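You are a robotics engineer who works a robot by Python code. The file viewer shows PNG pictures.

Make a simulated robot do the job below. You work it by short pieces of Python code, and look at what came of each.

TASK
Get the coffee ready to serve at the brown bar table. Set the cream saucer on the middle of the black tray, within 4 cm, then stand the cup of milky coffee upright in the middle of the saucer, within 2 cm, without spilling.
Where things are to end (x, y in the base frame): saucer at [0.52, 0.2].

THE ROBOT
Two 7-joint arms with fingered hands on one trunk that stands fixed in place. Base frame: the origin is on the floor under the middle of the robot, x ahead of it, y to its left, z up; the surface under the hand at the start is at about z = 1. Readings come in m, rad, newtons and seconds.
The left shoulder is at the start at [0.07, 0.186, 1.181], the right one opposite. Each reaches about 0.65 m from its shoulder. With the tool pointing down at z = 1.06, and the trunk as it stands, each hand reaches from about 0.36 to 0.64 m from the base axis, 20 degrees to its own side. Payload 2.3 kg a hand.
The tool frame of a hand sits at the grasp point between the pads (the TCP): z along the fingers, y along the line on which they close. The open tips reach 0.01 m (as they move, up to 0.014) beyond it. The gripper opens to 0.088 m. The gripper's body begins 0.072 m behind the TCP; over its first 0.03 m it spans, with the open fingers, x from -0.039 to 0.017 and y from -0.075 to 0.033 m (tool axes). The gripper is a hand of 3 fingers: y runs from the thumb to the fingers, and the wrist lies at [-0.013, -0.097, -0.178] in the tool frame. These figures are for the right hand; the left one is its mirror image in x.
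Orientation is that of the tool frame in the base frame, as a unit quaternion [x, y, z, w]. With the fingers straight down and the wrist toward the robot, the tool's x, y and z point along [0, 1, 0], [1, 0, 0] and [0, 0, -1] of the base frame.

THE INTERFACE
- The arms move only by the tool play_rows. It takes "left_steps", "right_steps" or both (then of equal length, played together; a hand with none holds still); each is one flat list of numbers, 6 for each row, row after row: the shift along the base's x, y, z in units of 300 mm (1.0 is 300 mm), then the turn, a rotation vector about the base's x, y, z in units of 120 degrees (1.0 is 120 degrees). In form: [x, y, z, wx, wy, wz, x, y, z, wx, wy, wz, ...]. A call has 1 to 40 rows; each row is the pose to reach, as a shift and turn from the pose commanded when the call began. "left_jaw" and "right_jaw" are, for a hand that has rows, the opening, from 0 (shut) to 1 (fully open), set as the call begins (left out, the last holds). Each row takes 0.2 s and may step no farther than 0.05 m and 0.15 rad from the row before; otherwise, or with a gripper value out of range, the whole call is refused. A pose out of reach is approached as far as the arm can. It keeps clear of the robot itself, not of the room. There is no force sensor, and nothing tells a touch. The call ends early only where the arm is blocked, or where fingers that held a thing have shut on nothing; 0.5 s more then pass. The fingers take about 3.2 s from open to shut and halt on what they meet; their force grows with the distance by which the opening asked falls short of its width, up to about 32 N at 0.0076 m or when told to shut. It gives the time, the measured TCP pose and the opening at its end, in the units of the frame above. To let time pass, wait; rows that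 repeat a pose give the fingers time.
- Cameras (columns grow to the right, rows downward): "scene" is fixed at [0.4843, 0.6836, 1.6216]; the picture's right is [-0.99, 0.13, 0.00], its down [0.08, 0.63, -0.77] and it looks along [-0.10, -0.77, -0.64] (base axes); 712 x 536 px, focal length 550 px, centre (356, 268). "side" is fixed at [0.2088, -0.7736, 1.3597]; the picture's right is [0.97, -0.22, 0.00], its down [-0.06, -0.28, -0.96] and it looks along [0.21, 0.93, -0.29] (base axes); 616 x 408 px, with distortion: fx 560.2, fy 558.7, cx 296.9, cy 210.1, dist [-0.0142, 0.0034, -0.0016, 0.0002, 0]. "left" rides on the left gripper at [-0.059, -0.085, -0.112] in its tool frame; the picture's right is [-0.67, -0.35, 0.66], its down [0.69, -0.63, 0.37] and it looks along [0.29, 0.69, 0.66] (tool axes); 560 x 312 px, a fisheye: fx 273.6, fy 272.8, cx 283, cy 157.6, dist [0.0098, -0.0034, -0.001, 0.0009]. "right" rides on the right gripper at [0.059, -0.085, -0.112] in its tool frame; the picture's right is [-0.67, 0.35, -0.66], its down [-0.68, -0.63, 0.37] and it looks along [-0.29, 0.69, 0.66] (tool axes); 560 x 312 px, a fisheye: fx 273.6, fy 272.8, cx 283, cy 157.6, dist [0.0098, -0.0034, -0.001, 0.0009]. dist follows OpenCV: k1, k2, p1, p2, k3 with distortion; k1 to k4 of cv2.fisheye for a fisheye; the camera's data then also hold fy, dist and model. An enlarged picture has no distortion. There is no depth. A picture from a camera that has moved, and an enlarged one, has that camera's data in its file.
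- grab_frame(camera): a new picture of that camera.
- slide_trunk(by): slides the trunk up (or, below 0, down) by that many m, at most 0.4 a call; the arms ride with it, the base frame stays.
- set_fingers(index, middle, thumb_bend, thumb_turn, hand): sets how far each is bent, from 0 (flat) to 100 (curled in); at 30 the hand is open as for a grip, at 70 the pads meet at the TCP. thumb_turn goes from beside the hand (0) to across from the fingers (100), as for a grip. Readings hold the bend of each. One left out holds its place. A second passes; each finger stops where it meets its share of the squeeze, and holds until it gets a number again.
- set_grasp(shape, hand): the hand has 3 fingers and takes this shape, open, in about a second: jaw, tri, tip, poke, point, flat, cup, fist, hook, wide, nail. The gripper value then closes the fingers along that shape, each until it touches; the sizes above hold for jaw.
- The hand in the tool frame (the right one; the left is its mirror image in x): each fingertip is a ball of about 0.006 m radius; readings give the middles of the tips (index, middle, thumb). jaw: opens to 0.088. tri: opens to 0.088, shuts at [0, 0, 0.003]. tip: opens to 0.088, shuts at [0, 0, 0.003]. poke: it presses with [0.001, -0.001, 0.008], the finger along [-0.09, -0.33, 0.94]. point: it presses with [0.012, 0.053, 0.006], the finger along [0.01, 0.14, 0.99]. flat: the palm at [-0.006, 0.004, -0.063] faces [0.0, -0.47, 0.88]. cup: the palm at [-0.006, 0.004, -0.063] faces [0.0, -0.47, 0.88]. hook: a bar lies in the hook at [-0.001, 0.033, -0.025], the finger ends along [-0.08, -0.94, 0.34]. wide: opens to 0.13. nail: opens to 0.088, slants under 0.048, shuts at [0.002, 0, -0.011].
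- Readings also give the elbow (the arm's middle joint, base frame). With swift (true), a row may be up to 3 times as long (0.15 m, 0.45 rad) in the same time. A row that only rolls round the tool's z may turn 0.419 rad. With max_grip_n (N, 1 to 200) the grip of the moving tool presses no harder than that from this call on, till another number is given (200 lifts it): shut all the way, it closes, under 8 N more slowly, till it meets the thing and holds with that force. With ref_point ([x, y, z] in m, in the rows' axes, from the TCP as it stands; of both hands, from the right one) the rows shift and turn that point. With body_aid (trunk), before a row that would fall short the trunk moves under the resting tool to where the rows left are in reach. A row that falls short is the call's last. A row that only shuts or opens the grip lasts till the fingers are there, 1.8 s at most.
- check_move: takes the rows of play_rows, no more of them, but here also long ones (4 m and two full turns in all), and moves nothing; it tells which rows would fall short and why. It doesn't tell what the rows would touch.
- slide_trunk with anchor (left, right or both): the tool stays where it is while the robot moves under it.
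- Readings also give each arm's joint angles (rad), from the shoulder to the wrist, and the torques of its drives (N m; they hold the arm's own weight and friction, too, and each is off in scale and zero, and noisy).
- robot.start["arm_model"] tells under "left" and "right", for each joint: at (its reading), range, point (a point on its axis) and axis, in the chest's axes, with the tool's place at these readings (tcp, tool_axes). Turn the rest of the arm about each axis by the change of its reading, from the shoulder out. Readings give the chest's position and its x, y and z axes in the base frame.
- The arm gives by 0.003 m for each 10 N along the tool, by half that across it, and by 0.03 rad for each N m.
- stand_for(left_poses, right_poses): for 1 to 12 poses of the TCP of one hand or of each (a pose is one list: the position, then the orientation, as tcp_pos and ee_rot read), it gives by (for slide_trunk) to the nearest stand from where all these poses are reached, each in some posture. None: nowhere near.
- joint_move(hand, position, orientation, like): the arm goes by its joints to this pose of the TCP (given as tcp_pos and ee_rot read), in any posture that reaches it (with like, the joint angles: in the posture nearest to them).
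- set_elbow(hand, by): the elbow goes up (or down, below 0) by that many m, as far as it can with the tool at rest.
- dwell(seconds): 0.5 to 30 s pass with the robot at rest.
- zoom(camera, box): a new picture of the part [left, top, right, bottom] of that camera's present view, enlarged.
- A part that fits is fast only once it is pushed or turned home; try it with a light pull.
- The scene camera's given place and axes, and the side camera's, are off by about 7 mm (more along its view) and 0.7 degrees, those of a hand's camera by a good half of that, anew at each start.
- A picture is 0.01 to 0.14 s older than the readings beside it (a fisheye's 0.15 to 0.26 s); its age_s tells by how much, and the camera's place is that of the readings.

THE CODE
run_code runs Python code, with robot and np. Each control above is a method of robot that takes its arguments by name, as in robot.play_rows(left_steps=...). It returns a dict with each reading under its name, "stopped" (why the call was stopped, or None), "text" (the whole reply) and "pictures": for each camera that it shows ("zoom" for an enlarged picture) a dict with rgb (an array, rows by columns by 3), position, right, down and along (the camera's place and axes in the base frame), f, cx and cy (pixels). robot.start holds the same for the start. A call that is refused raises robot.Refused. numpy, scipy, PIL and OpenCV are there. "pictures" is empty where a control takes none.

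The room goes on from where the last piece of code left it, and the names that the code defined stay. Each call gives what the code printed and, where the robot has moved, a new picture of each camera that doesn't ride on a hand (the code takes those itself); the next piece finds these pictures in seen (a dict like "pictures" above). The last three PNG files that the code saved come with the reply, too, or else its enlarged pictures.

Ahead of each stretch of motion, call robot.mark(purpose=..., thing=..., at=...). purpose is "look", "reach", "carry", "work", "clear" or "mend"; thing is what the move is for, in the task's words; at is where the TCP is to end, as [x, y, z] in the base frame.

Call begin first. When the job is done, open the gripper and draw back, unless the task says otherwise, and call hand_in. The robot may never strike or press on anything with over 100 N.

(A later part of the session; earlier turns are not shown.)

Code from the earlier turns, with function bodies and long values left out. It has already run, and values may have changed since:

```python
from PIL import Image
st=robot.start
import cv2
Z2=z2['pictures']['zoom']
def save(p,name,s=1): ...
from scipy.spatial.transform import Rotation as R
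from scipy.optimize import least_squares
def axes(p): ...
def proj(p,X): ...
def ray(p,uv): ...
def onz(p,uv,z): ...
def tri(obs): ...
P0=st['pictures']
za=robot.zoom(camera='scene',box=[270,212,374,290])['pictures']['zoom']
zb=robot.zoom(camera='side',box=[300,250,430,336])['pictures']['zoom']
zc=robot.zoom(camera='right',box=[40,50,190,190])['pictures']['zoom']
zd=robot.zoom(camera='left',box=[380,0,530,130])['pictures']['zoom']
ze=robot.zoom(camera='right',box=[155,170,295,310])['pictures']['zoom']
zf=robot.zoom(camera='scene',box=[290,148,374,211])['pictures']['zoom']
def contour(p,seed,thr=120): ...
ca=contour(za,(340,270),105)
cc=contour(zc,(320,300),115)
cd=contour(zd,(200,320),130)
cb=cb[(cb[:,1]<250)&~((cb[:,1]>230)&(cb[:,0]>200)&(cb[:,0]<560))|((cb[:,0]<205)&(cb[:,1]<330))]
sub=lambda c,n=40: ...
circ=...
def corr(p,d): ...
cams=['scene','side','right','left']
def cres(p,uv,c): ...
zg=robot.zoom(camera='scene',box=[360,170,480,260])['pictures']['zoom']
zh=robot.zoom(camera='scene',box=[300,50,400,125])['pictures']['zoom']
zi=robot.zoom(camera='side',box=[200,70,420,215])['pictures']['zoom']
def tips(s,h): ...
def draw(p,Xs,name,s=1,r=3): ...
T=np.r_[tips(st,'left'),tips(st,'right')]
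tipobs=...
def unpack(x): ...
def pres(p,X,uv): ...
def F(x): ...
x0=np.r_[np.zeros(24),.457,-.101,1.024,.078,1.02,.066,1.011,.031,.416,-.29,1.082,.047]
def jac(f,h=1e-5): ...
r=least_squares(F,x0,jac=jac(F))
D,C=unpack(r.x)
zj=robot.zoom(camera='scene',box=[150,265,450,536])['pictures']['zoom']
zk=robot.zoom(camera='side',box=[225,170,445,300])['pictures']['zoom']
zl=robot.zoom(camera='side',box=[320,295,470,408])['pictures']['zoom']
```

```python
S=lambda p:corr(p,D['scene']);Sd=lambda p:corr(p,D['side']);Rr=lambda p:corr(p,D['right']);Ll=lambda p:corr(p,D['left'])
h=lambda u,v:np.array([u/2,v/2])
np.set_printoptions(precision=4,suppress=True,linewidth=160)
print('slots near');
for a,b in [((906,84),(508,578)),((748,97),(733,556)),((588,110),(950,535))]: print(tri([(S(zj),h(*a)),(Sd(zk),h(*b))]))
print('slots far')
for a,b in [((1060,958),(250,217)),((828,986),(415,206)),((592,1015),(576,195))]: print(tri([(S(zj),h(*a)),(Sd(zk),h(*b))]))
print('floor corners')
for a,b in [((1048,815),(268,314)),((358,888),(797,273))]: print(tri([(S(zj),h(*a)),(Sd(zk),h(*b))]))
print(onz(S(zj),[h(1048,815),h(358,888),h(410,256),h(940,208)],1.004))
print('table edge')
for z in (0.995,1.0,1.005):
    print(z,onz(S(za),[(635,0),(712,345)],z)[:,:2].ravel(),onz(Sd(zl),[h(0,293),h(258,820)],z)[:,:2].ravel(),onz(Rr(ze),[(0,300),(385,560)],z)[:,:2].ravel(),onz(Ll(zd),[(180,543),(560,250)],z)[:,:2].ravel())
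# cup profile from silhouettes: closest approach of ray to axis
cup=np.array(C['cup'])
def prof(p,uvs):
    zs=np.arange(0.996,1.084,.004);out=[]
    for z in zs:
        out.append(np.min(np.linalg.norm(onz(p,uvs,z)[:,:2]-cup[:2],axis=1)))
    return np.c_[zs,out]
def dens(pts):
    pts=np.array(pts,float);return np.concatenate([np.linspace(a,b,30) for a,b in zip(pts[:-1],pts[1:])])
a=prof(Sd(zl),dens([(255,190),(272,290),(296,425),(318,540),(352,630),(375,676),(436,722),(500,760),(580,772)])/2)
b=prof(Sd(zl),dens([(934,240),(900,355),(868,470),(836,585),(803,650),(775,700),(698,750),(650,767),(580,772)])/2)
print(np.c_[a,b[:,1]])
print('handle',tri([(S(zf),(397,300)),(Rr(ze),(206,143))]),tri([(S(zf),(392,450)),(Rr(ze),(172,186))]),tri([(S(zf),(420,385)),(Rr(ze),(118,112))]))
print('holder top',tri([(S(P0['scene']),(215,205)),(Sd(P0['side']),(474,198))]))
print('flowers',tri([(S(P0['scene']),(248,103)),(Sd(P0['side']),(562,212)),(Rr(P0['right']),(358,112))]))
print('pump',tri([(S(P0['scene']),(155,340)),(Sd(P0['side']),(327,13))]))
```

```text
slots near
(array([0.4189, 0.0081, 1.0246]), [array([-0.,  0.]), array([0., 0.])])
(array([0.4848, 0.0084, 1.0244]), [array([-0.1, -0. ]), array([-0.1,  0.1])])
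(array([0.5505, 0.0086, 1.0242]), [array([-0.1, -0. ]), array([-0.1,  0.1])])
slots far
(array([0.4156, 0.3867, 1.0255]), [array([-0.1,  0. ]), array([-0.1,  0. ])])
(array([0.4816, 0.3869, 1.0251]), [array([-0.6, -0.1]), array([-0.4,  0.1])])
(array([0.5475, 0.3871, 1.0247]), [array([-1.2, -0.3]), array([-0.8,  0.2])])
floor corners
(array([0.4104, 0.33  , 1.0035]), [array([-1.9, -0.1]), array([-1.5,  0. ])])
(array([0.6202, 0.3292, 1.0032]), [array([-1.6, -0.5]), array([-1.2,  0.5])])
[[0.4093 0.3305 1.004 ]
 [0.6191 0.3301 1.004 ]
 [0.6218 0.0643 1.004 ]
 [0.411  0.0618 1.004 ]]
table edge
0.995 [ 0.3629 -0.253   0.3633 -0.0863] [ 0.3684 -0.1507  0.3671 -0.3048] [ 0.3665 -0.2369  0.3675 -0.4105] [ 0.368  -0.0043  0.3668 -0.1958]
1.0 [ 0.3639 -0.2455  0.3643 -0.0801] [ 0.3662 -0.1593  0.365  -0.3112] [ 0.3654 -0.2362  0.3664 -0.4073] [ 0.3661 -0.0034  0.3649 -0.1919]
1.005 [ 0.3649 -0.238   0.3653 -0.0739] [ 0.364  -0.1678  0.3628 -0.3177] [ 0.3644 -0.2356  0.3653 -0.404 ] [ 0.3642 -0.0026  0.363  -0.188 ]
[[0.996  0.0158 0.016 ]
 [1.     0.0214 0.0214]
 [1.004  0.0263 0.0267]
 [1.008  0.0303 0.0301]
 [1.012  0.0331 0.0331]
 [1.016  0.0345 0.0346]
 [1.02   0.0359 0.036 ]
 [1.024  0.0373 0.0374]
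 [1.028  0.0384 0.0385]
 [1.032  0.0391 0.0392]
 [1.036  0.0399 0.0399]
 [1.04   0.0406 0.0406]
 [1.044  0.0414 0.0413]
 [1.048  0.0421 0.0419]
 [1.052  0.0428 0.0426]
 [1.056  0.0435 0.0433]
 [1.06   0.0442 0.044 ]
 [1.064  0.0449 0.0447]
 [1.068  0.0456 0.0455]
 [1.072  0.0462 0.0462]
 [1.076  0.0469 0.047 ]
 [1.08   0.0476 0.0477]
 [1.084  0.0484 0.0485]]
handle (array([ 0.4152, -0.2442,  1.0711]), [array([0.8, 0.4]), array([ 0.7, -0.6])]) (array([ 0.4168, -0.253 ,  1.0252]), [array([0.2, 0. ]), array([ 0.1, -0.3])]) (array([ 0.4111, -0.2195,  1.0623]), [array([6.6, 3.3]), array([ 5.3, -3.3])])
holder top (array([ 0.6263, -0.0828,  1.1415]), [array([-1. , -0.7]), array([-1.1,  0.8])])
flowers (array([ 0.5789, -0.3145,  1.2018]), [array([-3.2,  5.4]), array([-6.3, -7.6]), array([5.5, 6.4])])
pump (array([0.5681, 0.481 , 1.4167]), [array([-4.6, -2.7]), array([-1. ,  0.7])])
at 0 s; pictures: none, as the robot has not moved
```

```python
zm=robot.zoom(camera='scene',box=[300,0,460,120])['pictures']['zoom']
zn=robot.zoom(camera='side',box=[170,0,470,200])['pictures']['zoom']
zo=robot.zoom(camera='scene',box=[350,70,580,250])['pictures']['zoom']
def grid(p,s,hand,x,name,sc=2):
    Rm=R.from_quat(s[hand+'_ee_rot']);o=np.array(s[hand+'_tcp_pos'])
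    im=cv2.resize(p['rgb'],None,fx=sc,fy=sc,interpolation=cv2.INTER_CUBIC).copy()
    for y in np.arange(-.14,.07,.02):
        for z in np.arange(-.2,.01,.02):
            u=proj(p,o+Rm.apply([x,y,z]))[0]*sc;u=(int(u[0]),int(u[1]))
            cv2.circle(im,u,2,(255,0,0),-1)
            if abs(z)<1e-6: cv2.putText(im,'%d'%round(y*100),(u[0]-8,u[1]+18),0,.5,(255,255,0),1)
            if y>.055: cv2.putText(im,'%d'%round(z*100),(u[0]+8,u[1]),0,.5,(255,255,0),1)
    Image.fromarray(im).save(name)
grid(S(zm),st,'right',0,'a.png');grid(Sd(zn),st,'right',0,'b.png');grid(S(zo),st,'left',0,'c.png')
```

```text
at 0 s; pictures: a.png, b.png, c.png
```

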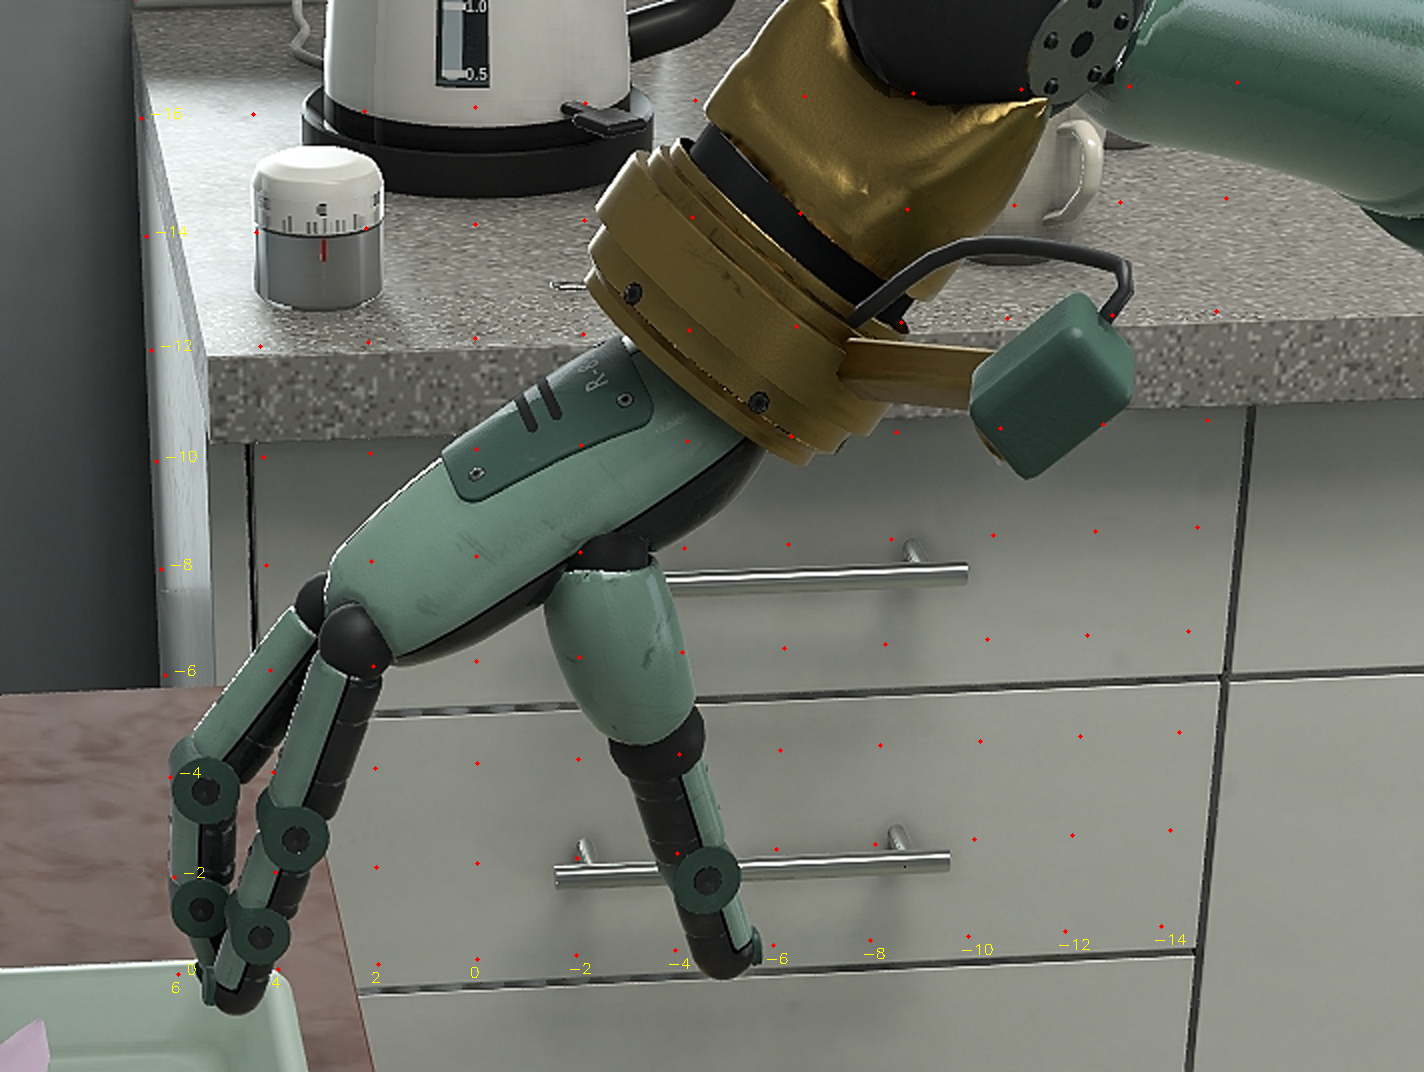

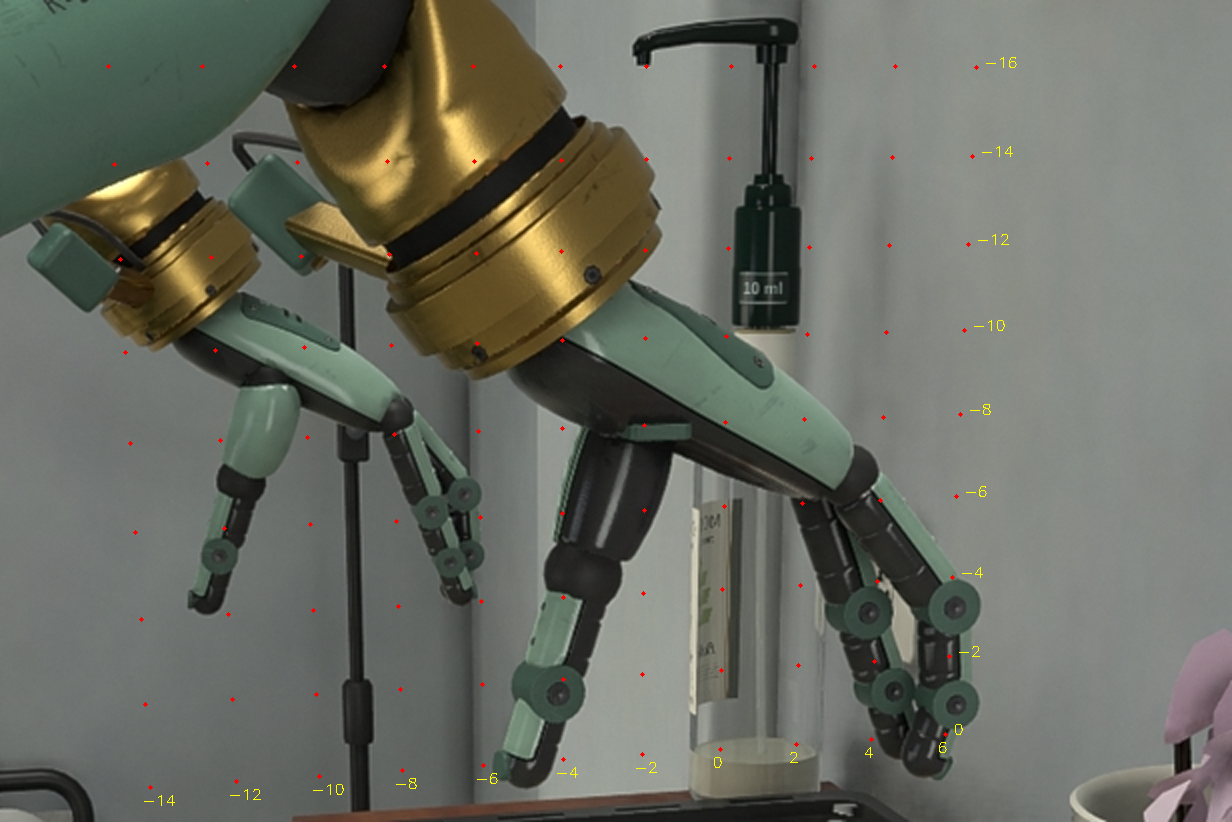

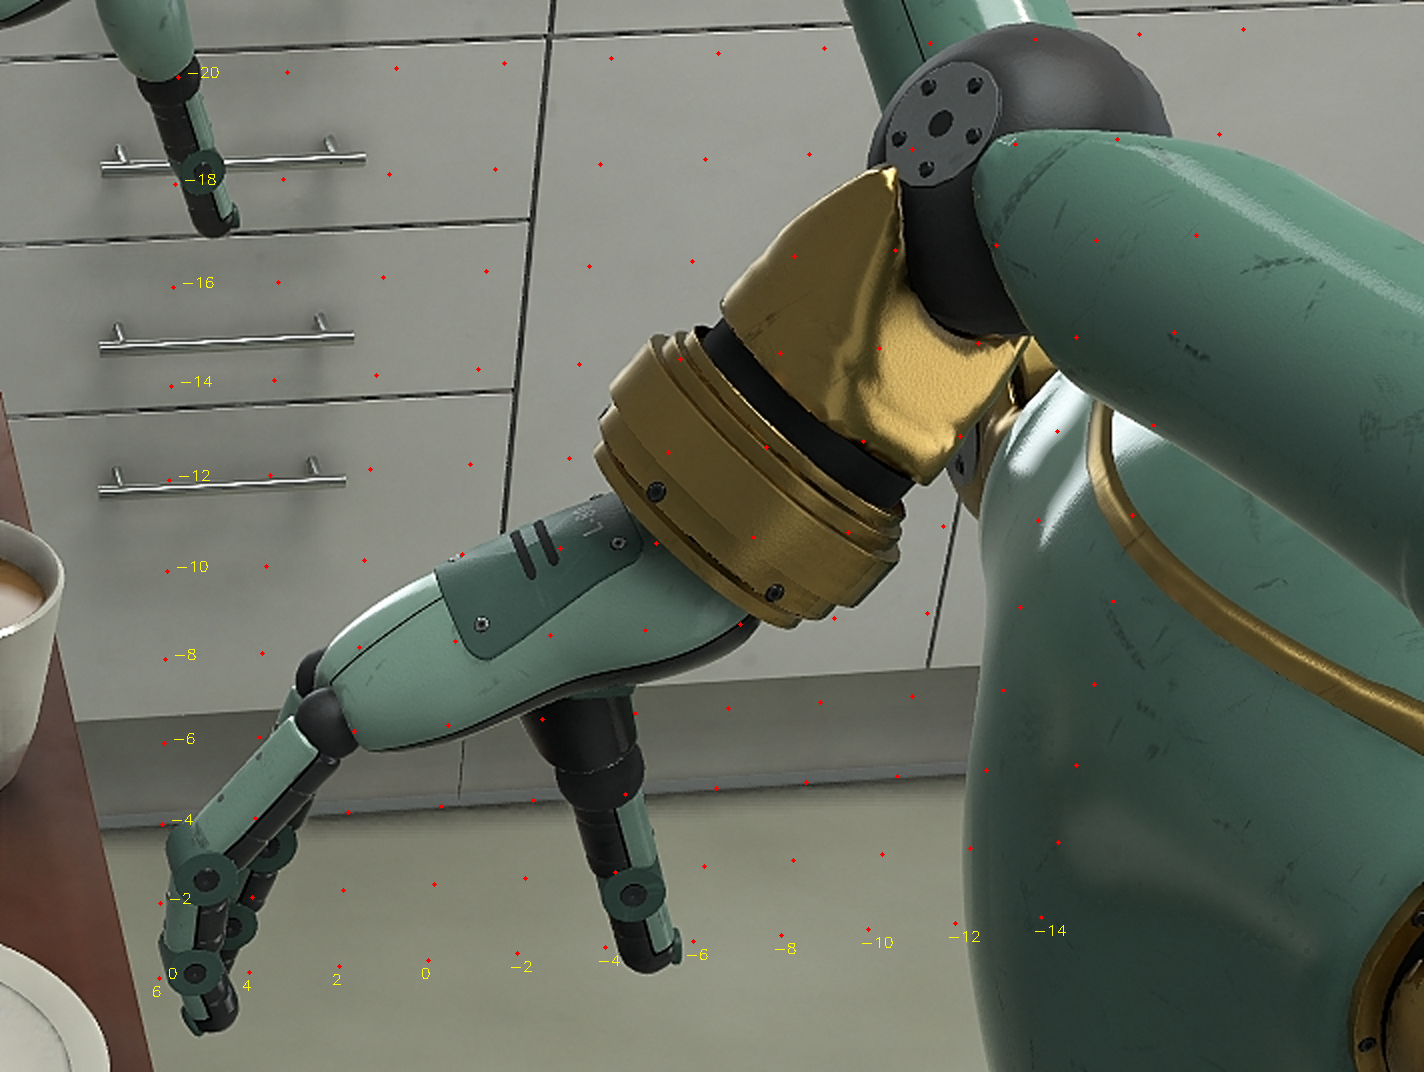

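```python
sau=np.array(C['saucer'])
def Rsau(psi,phi):
    psi,phi=np.radians([psi,phi]);hd=np.array([np.cos(psi),np.sin(psi),0]);up=np.array([0,0,1.])
    z=hd*np.cos(phi)-up*np.sin(phi);y=hd*np.sin(phi)+up*np.cos(phi)
    return R.from_matrix(np.c_[np.cross(y,z),y,z])
def Rcup(psi,beta,hand='right'):
    psi,b=np.radians([psi,beta]);hd=np.array([np.cos(psi),np.sin(psi),0]);up=np.array([0,0,1.])
    z=hd*np.cos(b)-up*np.sin(b);y=np.array([np.sin(psi),-np.cos(psi),0])*(1 if hand=='right' else -1)
    return R.from_matrix(np.c_[np.cross(y,z),y,z])
hd=lambda psi:np.array([np.cos(np.radians(psi)),np.sin(np.radians(psi)),0])
cmd={h_:(np.array(st[h_+'_tcp_pos']),R.from_quat(st[h_+'_ee_rot'])) for h_ in('left','right')}
def rows(hand,poses):
    p0,r0=cmd[hand];out=[]
    for p,r in poses: out+=list((np.array(p)-p0)/.3)+list((r*r0.inv()).as_rotvec()/np.radians(120))
    return [float(v) for v in out]
for hand,psis in(('left',(0,-10,-20,-30)),('right',(0,15,30))):
    for psi in psis:
        g=np.r_[sau[:2],1.02]-.068*hd(psi);rr=Rsau(psi,25)
        e=np.array([.52,.2,1.035])-.068*hd(psi)
        ps=[(g-.05*hd(psi)+[0,0,.03],rr),(g,rr),(g+[0,0,.08],rr),(e+[0,0,.07],rr),(e,Rsau(psi,30))]
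        o=robot.check_move(**{hand+'_steps':rows(hand,ps)})
        o2=robot.stand_for(**{hand+'_poses':[[float(v) for v in np.r_[p,r_.as_quat()]] for p,r_ in ps]})
        print(hand,psi,o['text'],'|',o2['text'])
```

```text
left 0 left hand would fall short: row 1, 2, 3, 4 (row 1: the arm would meet the robot's body; short by 0.085 m and 0.367 rad; another posture of the arm reaches the last pose; with body_aid the robot looks for a place from which the rows are in reach)
left fingertips at the last pose, as now bent (base frame): [[0.476, 0.196, 1.075], [0.477, 0.21, 1.076], [0.426, 0.201, 0.99]] | by: 0.0
left -10 left hand would fall short: row 1, 2, 3, 4, 5 (row 1: joint 4 at its end (1 is at the shoulder); short by 0.144 m and 0.698 rad; another posture of the arm reaches the last pose; with body_aid the robot looks for a place from which the rows are in reach)
left fingertips at the last pose, as now bent (base frame): [[0.476, 0.203, 1.075], [0.479, 0.217, 1.076], [0.427, 0.217, 0.99]] | by: 0.0
left -20 left hand would fall short: row 1, 2, 3, 4, 5 (row 1: joint 4 at its end (1 is at the shoulder); short by 0.152 m and 0.785 rad; another posture of the arm reaches the last pose; with body_aid the robot looks for a place from which the rows are in reach)
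left fingertips at the last pose, as now bent (base frame): [[0.477, 0.211, 1.075], [0.483, 0.223, 1.076], [0.431, 0.232, 0.99]] | by: 0.0
left -30 left hand would fall short: row 1, 2, 3, 4, 5 (row 1: joint 4 at its end (1 is at the shoulder); short by 0.148 m and 0.855 rad; another posture of the arm reaches the last pose; with body_aid the robot looks for a place from which the rows are in reach)
left fingertips at the last pose, as now bent (base frame): [[0.479, 0.218, 1.075], [0.487, 0.229, 1.076], [0.438, 0.247, 0.99]] | by: 0.0
right 0 right hand would fall short: row 1, 2, 3, 4, 5 (row 1: joint 4 at its end (1 is at the shoulder); short by 0.152 m and 0.75 rad; no clear posture reaches the last pose from here; it does with the tool turned by [0.192, 0.367, 0.314] rad about the base axes; with body_aid the robot looks for a place from which the rows are in reach)
right fingertips at the last pose, as now bent (base frame): [[0.476, 0.205, 1.076], [0.478, 0.191, 1.076], [0.426, 0.201, 0.991]] | by: None
right 15 right hand would fall short: row 1, 2, 3, 4, 5 (row 1: joint 4 at its end (1 is at the shoulder); short by 0.134 m and 0.75 rad; another posture of the arm reaches the last pose; with body_aid the robot looks for a place from which the rows are in reach)
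right fingertips at the last pose, as now bent (base frame): [[0.477, 0.194, 1.076], [0.482, 0.181, 1.076], [0.429, 0.177, 0.991]] | by: None
right 30 right hand would fall short: row 1, 2, 3, 4, 5 (row 1: joint 4 at its end (1 is at the shoulder); short by 0.112 m and 0.698 rad; another posture of the arm reaches the last pose; with body_aid the robot looks for a place from which the rows are in reach)
right fingertips at the last pose, as now bent (base frame): [[0.48, 0.184, 1.076], [0.488, 0.172, 1.076], [0.438, 0.154, 0.991]] | by: 0.0
at 0 s; pictures: scene, side
```

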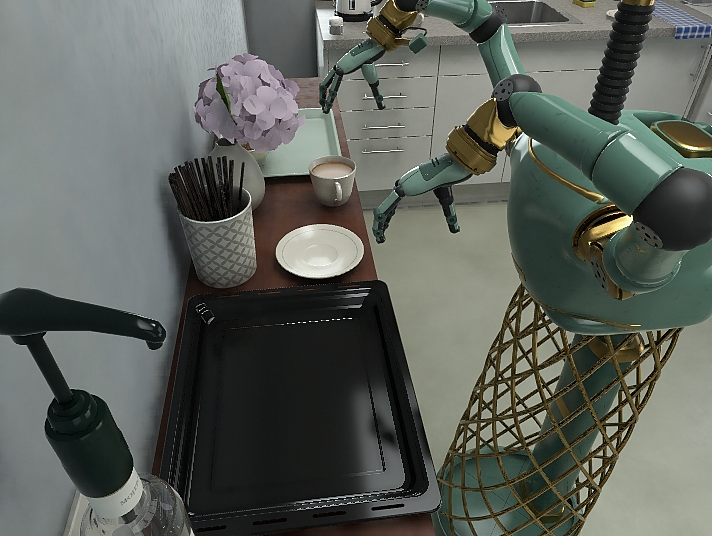

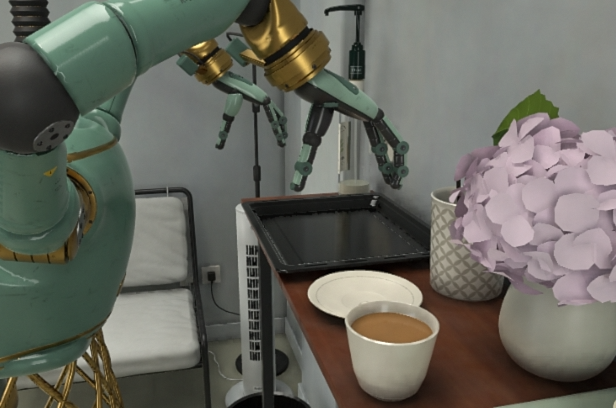

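```python
AM=st['arm_model'];cur=st
def fk(hand,q,s=None,dz=0):
    s=s or cur;m=AM[hand];Rm=np.eye(3);t=np.zeros(3);pts=[]
    for i in range(7):
        p=np.array(m['point'][i]);pts.append(Rm@p+t)
        a=np.array(m['axis'][i]);Ri=cv2.Rodrigues(a/np.linalg.norm(a)*(q[i]-m['at'][i]))[0]
        t=t+Rm@(p-Ri@p);Rm=Rm@Ri
    A=np.array(s['chest axes']).T;c=np.array(s['chest position'])+[0,0,dz]
    return c+A@(Rm@m['tcp']+t),R.from_matrix(A@Rm@np.array(m['tool_axes']).T),c+np.array(pts)@A.T
def ik(hand,p,r,q0,dz=0,w=.002):
    rg=np.array(AM[hand]['range']);q0=np.clip(q0,rg[:,0]+1e-3,rg[:,1]-1e-3)
    def f(q):
        P,Q,_=fk(hand,q,dz=dz);return np.r_[P-p,.2*(Q*r.inv()).as_rotvec(),w*(q-q0)]
    o=least_squares(f,q0,bounds=(rg[:,0],rg[:,1]),max_nfev=60);return o.x,np.linalg.norm(o.fun[:6])
rng=np.random.default_rng(0)
def sols(hand,p,r,n=14,dz=0):
    rg=np.array(AM[hand]['range']);out=[]
    for i in range(n):
        q,e=ik(hand,p,r,rng.uniform(rg[:,0],rg[:,1]),dz)
        if e<.002: out.append(np.r_[q,fk(hand,q,dz=dz)[2][3]])
    out=np.array(out);return out[np.argsort(out[:,-1])].round(2) if len(out) else out
for hand,psi in(('left',-15),('right',30)):
    g=np.r_[sau[:2],1.02]-.068*hd(psi);rr=Rsau(psi,25);e=np.array([.52,.2,1.035])-.068*hd(psi)
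    print(hand,'pick');print(sols(hand,g,rr));print('place');print(sols(hand,e,rr))
print(tri([(S(P0['scene']),(508,215)),(Sd(P0['side']),(137,215))]))
```

```text
left pick
[[ 0.25  0.06  1.95  1.87 -1.34  0.97 -1.83  0.14  0.18  0.96]
 [ 0.27  0.07  1.93  1.87 -1.33  0.99 -1.82  0.14  0.18  0.96]
 [-0.35 -0.4   2.49  1.87 -2.16  0.18 -1.55  0.02  0.08  0.98]
 [ 0.89  0.11  1.34  1.87 -0.94  1.61 -1.53  0.25  0.19  1.03]
 [ 0.98  0.09  1.26  1.87 -0.87  1.68 -1.47  0.26  0.18  1.05]
 [ 1.42 -0.17  0.85  1.87 -0.36  2.01 -1.01  0.29  0.13  1.13]
 [ 1.42 -0.17  0.85  1.87  2.78 -2.01  2.13  0.29  0.13  1.13]]
place
[[ 2.93  2.5   0.04  2.05  2.86  0.01  0.93  0.06  0.32  1.  ]
 [ 2.97  2.2  -0.19  2.05  1.63 -0.32  2.33  0.07  0.37  1.04]
 [ 0.16  1.25  2.4   2.06 -1.39  0.69 -0.72  0.1   0.4   1.1 ]
 [ 0.64  1.33  1.84  2.06 -1.34  0.85 -0.68  0.12  0.4   1.12]
 [ 1.18  1.33  1.23  2.06 -1.29  0.98 -0.64  0.14  0.4   1.15]
 [ 1.97  0.76  0.04  2.05  2.16 -1.63  2.81  0.23  0.34  1.22]
 [ 1.97  0.63 -0.05  2.06 -0.9   1.74 -0.24  0.25  0.32  1.23]
 [ 1.9   0.27 -0.27  2.06 -0.6   2.01  0.05  0.28  0.25  1.23]
 [ 1.9   0.27 -0.27  2.06 -0.6   2.01  0.05  0.28  0.25  1.23]]
right pick
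[[-0.08 -0.37 -2.57  2.18 -1.74 -1.2  -1.31  0.07 -0.12  0.96]
 [ 2.82  2.57 -0.05  2.18 -0.8  -0.17 -1.78  0.03 -0.31  0.99]
 [ 2.82  2.57 -0.05  2.18 -0.81 -0.17 -1.77  0.03 -0.31  0.99]
 [ 2.97  2.13 -0.44  2.18  1.34 -0.39  2.55  0.07 -0.37  1.05]
 [-0.08  1.09  2.57  2.18  1.42 -0.49  2.51  0.08 -0.38  1.06]
 [-0.08  1.09  2.57  2.18  1.42 -0.49  2.51  0.08 -0.38  1.06]
 [ 0.77  1.27  1.55  2.18  1.62 -0.87  2.48  0.13 -0.4   1.12]]
place
[[ 0.55 -0.14  2.06  1.42  1.96 -0.6   1.48  0.2  -0.13  1.  ]
 [ 0.69 -0.08  1.88  1.42  2.05 -0.76  1.59  0.22 -0.15  1.01]
 [ 0.88 -0.05  1.66  1.42  2.18 -0.93  1.73  0.25 -0.15  1.04]
 [ 1.31 -0.13  1.13  1.42 -0.6   1.27 -1.03  0.28 -0.14  1.11]
 [ 1.54 -0.27  0.84  1.42 -0.35  1.4  -0.77  0.29 -0.11  1.16]
 [ 1.59 -0.32  0.77  1.42  2.86 -1.43  2.44  0.28 -0.1   1.17]
 [ 1.67 -0.4   0.67  1.42 -0.17  1.45 -0.59  0.28 -0.08  1.18]
 [ 1.67 -0.4   0.67  1.42 -0.17  1.45 -0.59  0.28 -0.08  1.18]]
(array([ 0.1606, -0.0114,  1.1325]), [array([ 0.4, -0.1]), array([0.5, 0.2])])
at 0 s; pictures: none, as the robot has not moved
```

```python
from scipy.interpolate import PchipInterpolator
from scipy.spatial.transform import Slerp
def path(keys,Rf,n,ease=True,wrot=.003):
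    # keys: rows of [x,y,z,a,b]; smooth curve through them, eased in time
    K=np.array(keys,float);d=np.sqrt((np.diff(K[:,:3],axis=0)**2).sum(1)+((np.diff(K[:,3:],axis=0)*wrot)**2).sum(1))
    s=np.r_[0,np.cumsum(d)]/d.sum();f=PchipInterpolator(s,K)
    t=np.arange(1,n+1)/n
    if ease:
        tt=np.linspace(0,1,401);a=.25 if ease is True else ease
        v=np.sin(np.pi/2*np.clip(np.minimum(tt,1-tt)/a,0,1));c=np.cumsum(v);t=np.interp(t,tt,c/c[-1])
    return [(k[:3],Rf(*k[3:])) for k in f(t)]
def steps(hand,ps):
    ps=[cmd[hand]]+ps
    return max(np.linalg.norm(a[0]-b[0]) for a,b in zip(ps,ps[1:])),max((a[1]*b[1].inv()).magnitude() for a,b in zip(ps,ps[1:]))
WL=np.array([.013,-.097,-.178]);WR=np.array([-.013,-.097,-.178])
for psi in(-20,-25,-30):
    c=np.r_[sau[:2],0]
    pre=c-.105*hd(psi)+[0,0,1.032];g=c-.068*hd(psi)+[0,0,1.022]
    keys=[[*cmd['left'][0],0,90],[.395,.03,1.14,-12,60],[.385,-.04,1.075,psi+3,33],[*pre,psi,25]]
    ps=path(keys,Rsau,16)+[(g,Rsau(psi,25))]
    ps2=path([[*g,psi,25],[*(g+[0.005,0,.06]),psi,25],[.43,.05,1.11,-12,25],[.45,.2,1.08,0,28],[.45,.2,1.035,0,30]],Rsau,20)
    print(psi,steps('left',ps),robot.check_move(left_steps=rows('left',ps+ps2))['text'])
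print(np.array([np.r_[p,p+r.apply(WL)] for p,r in ps]))
```

```text
-20 (np.float64(0.03832753579347356), 0.10496923741288579) every row is in reach
left fingertips at the last pose, as now bent (base frame): [[0.474, 0.196, 1.075], [0.475, 0.21, 1.076], [0.424, 0.201, 0.99]]
-25 (np.float64(0.038327535793473616), 0.10645844661421965) every row is in reach
left fingertips at the last pose, as now bent (base frame): [[0.474, 0.196, 1.075], [0.475, 0.21, 1.076], [0.424, 0.201, 0.99]]
-30 (np.float64(0.03832753579347359), 0.11149405131080983) every row is in reach
left fingertips at the last pose, as now bent (base frame): [[0.474, 0.196, 1.075], [0.475, 0.21, 1.076], [0.424, 0.201, 0.99]]
[[ 0.3411  0.1072  1.1994  0.241   0.1208  1.3756]
 [ 0.3497  0.0996  1.1941  0.2413  0.115   1.3651]
 [ 0.3617  0.0882  1.1859  0.2414  0.107   1.3485]
 [ 0.3741  0.0748  1.176   0.2409  0.0988  1.3274]
 [ 0.3843  0.0612  1.1654  0.2391  0.0915  1.3042]
 [ 0.3914  0.0476  1.1545  0.2358  0.0853  1.2795]
 [ 0.3948  0.034   1.1433  0.2305  0.0801  1.2535]
 [ 0.3948  0.0197  1.132   0.2236  0.0754  1.2261]
 [ 0.3937  0.0039  1.1208  0.218   0.0711  1.1974]
 [ 0.3919 -0.012   1.1092  0.2143  0.0674  1.1675]
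 [ 0.3895 -0.0261  1.0965  0.2123  0.0647  1.1367]
 [ 0.3865 -0.0367  1.0823  0.2113  0.0634  1.1053]
 [ 0.3825 -0.0428  1.066   0.2095  0.0635  1.074 ]
 [ 0.376  -0.0464  1.0488  0.2053  0.0636  1.0454]
 [ 0.3709 -0.0479  1.0363  0.2017  0.064   1.026 ]
 [ 0.3691 -0.0482  1.032   0.2004  0.0643  1.0193]
 [ 0.4012 -0.0667  1.022   0.2325  0.0458  1.0093]]
at 0 s; pictures: scene, side
```

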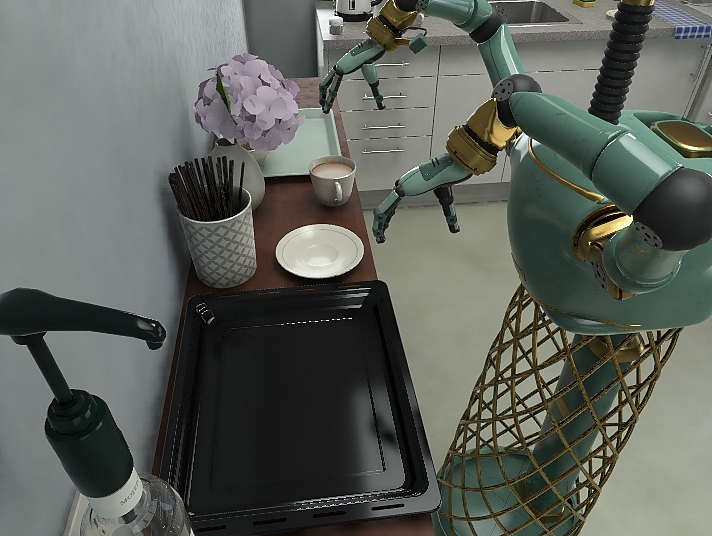

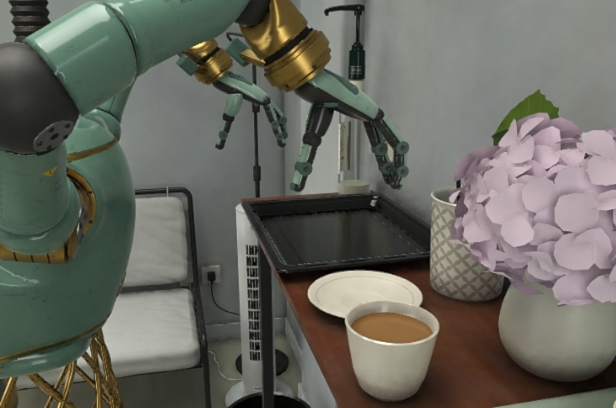

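```python
def show(o,hand):
    print('stopped',o['stopped'],'t',o['time'])
    for k in('tcp_pos','opening','bend','fingertips','joint angles','joint torques','elbow'): print(k,o[hand+'_'+k])
    print('pos err',np.array(o[hand+'_tcp_pos'])-cmd[hand][0],'rot err',(R.from_quat(o[hand+'_ee_rot'])*cmd[hand][1].inv()).as_rotvec(),'chest',o['chest position'])
    print('tips',tips(o,hand))
def play(hand,ps,jaw=None,**kw):
    global cur
    a={hand+'_steps':rows(hand,ps)}
    if jaw is not None:a[hand+'_jaw']=float(jaw)
    cur=robot.play_rows(**a,**kw);cmd[hand]=(np.array(ps[-1][0]),ps[-1][1]);show(cur,hand);return cur
L=lambda v:[round(float(a),4) for a in v]
psi=-22
pre=c-.100*hd(psi)+[0,0,1.030]
ps=path([[*cmd['left'][0],0,90],[.395,.025,1.14,-10,60],[.387,-.048,1.075,psi+2,33],[*pre,psi,25]],Rsau,16)
print(steps('left',ps));t=robot.check_move(left_steps=rows('left',ps))['text'];print(t)
if t.startswith('every'):
    robot.mark(purpose='reach',thing='cream saucer',at=L(c-.068*hd(psi)+[0,0,1.022]))
    o=play('left',ps,jaw=.2)
    y1=robot.zoom(camera='side',box=[230,235,380,335])['pictures']['zoom']
    y2=robot.zoom(camera='scene',box=[320,195,460,300])['pictures']['zoom']
    y3=robot.zoom(camera='left',box=[230,110,430,310])['pictures']['zoom']
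    T=tips(o,'left');draw(Sd(y1),T,'a.png',2);draw(S(y2),T,'b.png',1.5);draw(y3,T,'c.png',1.5)
```

```text
(np.float64(0.021231868326702662), 0.10722272449265977)
every row is in reach
left fingertips at the last pose, as now bent (base frame): [[0.384, -0.075, 1.073], [0.39, -0.063, 1.073], [0.346, -0.055, 0.983]]
stopped None t 4.3
tcp_pos [0.3653, -0.0626, 1.028]
opening 0.0161
bend [62.0, 62.0, 62.0, 100.0]
fingertips [[-0.005, 0.014, 0.004], [0.0086, 0.0141, 0.0026], [0.0006, -0.0165, 0.0028]]
joint angles [1.381, 0.019, 0.855, 2.136, -0.632, 1.998, -1.157]
joint torques [4.6, -0.6, 2.63, 0.58, -0.37, 0.14, 0.14]
elbow [0.292, 0.1724, 1.1236]
pos err [-0.002   0.0006 -0.002 ] rot err [ 0.0018  0.0021 -0.005 ] chest [0.0041, -0.0022, 1.1796]
tips [[ 0.3723 -0.0709  1.039 ]
 [ 0.3763 -0.0578  1.0397]
 [ 0.3614 -0.0603  1.0119]]
at 4 s; pictures: scene, side, a.png, b.png, c.png
```

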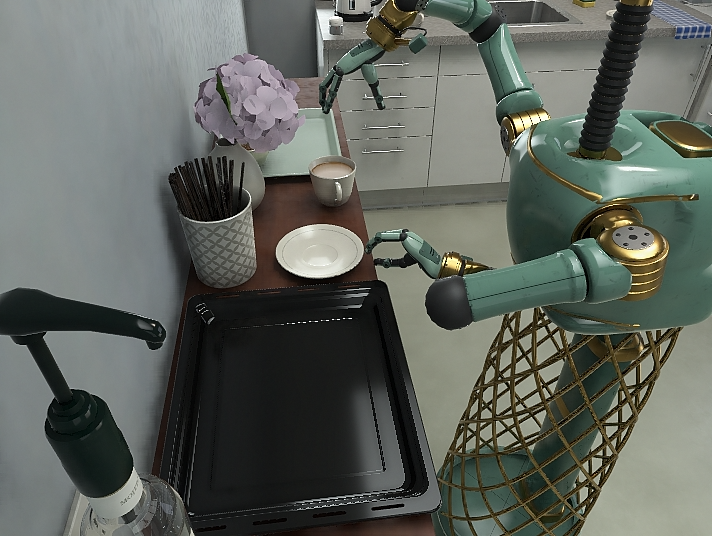

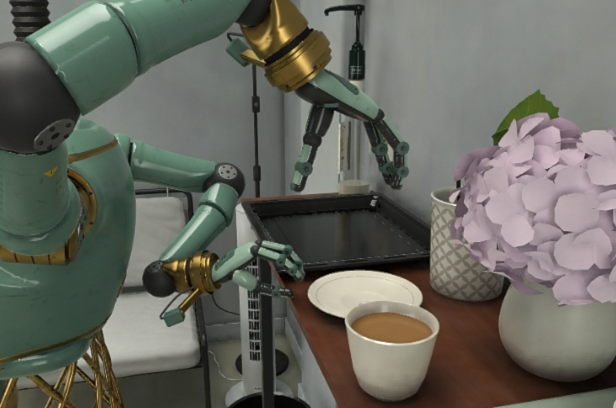

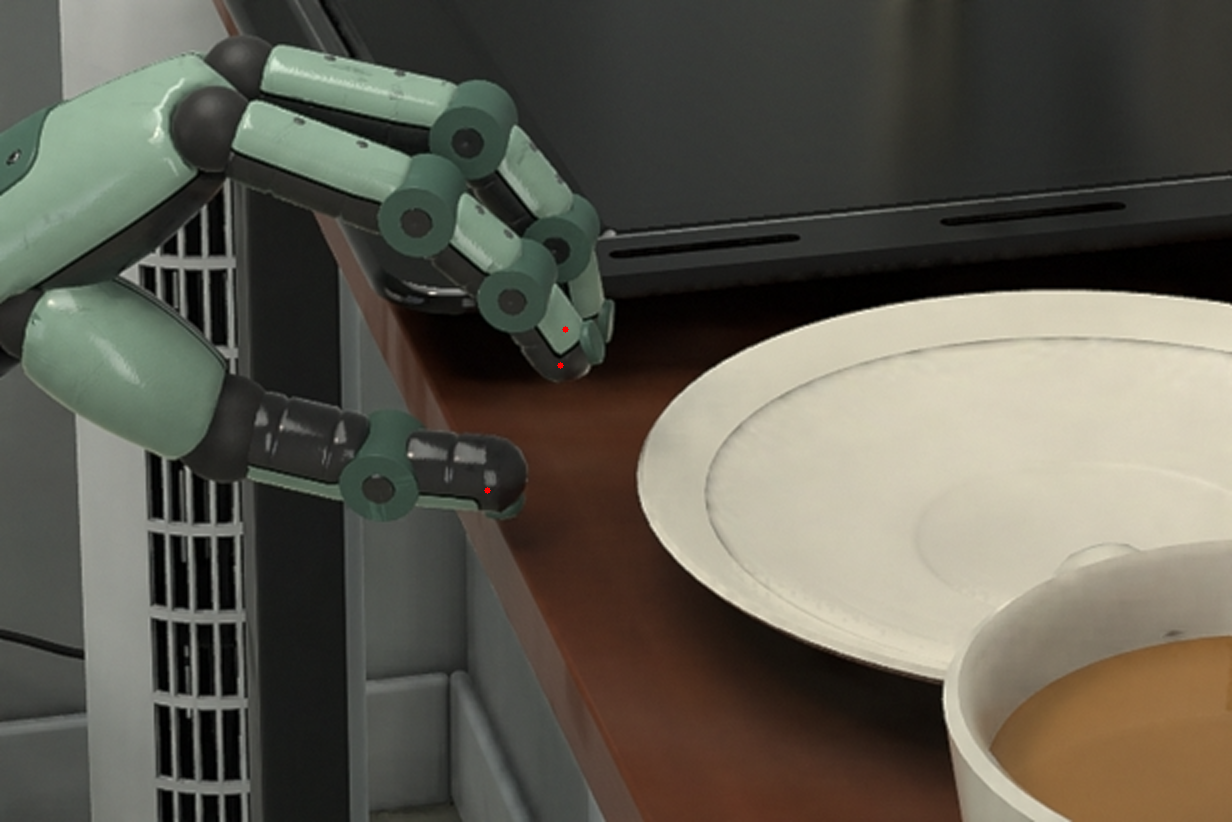

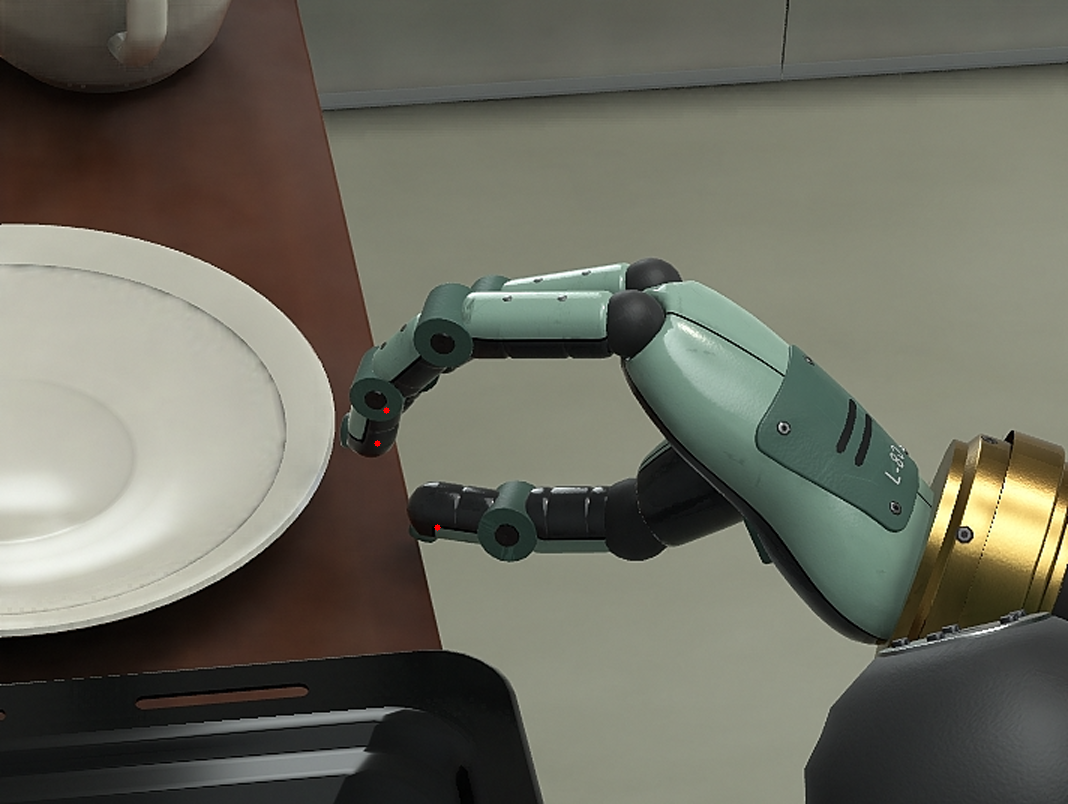

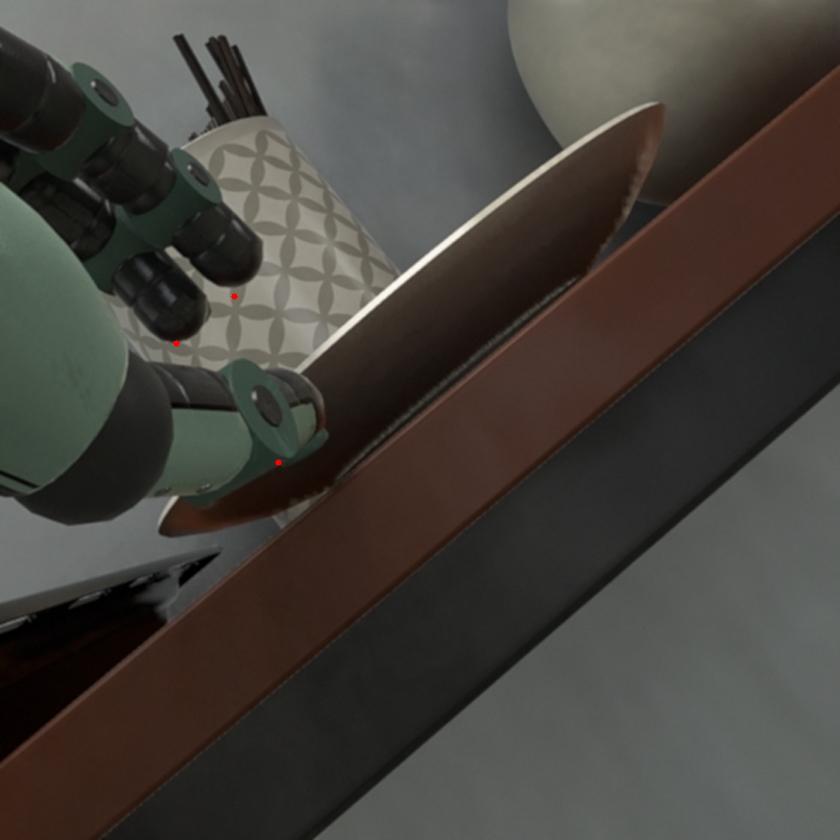

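```python
print('thumb',tri([(Sd(y1),h(492,472)),(S(y2),np.array([436,510])/1.5)]))
print('nail',tri([(Sd(y1),h(505,517)),(S(y2),np.array([425,541])/1.5)]))
print('cmd tips',cmd['left'][0]+cmd['left'][1].apply(o['left_fingertips']))
print(y3['position'],y3['f'])
Tt=cmd['left'][0]+cmd['left'][1].apply(o['left_fingertips'])
uvt=np.array([(227,252),(172,304),(288,404)])/1.5
rim=np.array([(310,365),(400,283),(480,218),(560,157),(640,106),(664,107),(159,528)])/1.5
edge=np.array([(10,750),(280,527),(590,274),(835,70)])/1.5
def G(d):
    p=corr(y3,d);r_=[pres(p,X,u)/.001 for X,u in zip(Tt,uvt)]
    th=np.linspace(0,2*np.pi,3000);X=np.c_[sau[0]+sau[3]*np.cos(th),sau[1]+sau[3]*np.sin(th),np.full(3000,sau[2]+d[6])];q=proj(p,X)
    r_.append([np.linalg.norm(q-u,axis=1).min()/p['f']*.17/.0007 for u in rim])
    dd=ray(p,edge);t=(.3648-p['position'][0])/dd[:,0];r_.append((p['position'][2]+t*dd[:,2]-1-d[6])/.0007)
    return np.concatenate(r_+[d[:3]/.004,d[3:6]/.01])
rr=least_squares(G,np.zeros(7),jac=jac(G));print(rr.x,rr.cost,rr.fun)
p=corr(y3,rr.x)
dd=ray(p,np.array([(662,120),(645,165),(618,225),(590,270),(175,535),(230,527),(272,516)])/1.5)
for d_ in dd:
    t=((sau[:2]-p['position'][:2])@d_[:2])/(d_[:2]@d_[:2]);X=p['position']+t*d_;print('underside r,z',np.linalg.norm(X[:2]-sau[:2]).round(4),X[2].round(4))
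```

```text
thumb (array([ 0.3619, -0.0616,  1.0159]), [array([-0.7,  0. ]), array([-0.8,  0. ])])
nail (array([ 0.3642, -0.0615,  1.0069]), [array([-0.5,  0. ]), array([-0.6,  0.1])])
cmd tips [[ 0.3743 -0.0714  1.041 ]
 [ 0.3783 -0.0583  1.0417]
 [ 0.3635 -0.061   1.0139]]
[ 0.214  -0.0668  0.9996] 624.7
[ 0.0007  0.0044 -0.0062  0.0031 -0.0102 -0.0031 -0.001 ] 15.593457262704185 [ 0.8788  0.4682  0.6807 -0.3315 -1.9701  0.7179  2.1794  1.5006  1.3061  0.6791  0.4891  0.6967  1.4644  1.1908  1.4494  1.2696  1.7986  0.1817  1.0893
 -1.5388  0.3085 -1.0203 -0.3136]
underside r,z 0.0774 1.0183
underside r,z 0.0677 1.0136
underside r,z 0.0538 1.0076
underside r,z 0.0418 1.0041
underside r,z 0.0785 1.0171
underside r,z 0.0669 1.011
underside r,z 0.0573 1.0071
at 4 s; pictures: none, as the robot has not moved
```

```python
r25=Rsau(psi,25)
ps=[(c-a*hd(psi)+[0,0,z],r25) for a,z in[(.096,1.0275),(.089,1.0248),(.081,1.024),(.074,1.024),(.069,1.024),(.0665,1.024)]]
o=play('left',ps)
def look_left(b1=[255,255,375,335],b2=[300,205,420,295],b3=[230,110,430,310]):
    global y1,y2,y3
    y1=robot.zoom(camera='side',box=b1)['pictures']['zoom']
    y2=robot.zoom(camera='scene',box=b2)['pictures']['zoom']
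    y3=robot.zoom(camera='left',box=b3)['pictures']['zoom']
    save(y1,'a.png',2);save(y2,'b.png',1.5);save(y3,'c.png',1.5)
look_left()
```

```text
stopped None t 6.7
tcp_pos [0.3958, -0.075, 1.0223]
opening 0.0158
bend [62.0, 62.0, 63.0, 100.0]
fingertips [[-0.005, 0.014, 0.004], [0.0086, 0.0141, 0.0026], [0.0002, -0.0144, 0.0032]]
joint angles [1.311, 0.082, 0.956, 1.986, -0.677, 1.796, -1.162]
joint torques [4.07, 0.17, 2.22, 1.09, -0.37, 0.27, 0.03]
elbow [0.2866, 0.1852, 1.1074]
pos err [-0.0026  0.0007 -0.0017] rot err [-0.0047 -0.0031 -0.0017] chest [0.0058, -0.0024, 1.1822]
tips [[ 0.4027 -0.0832  1.0334]
 [ 0.4067 -0.0701  1.034 ]
 [ 0.393  -0.0737  1.0079]]
at 7 s; pictures: scene, side, a.png, b.png, c.png
```

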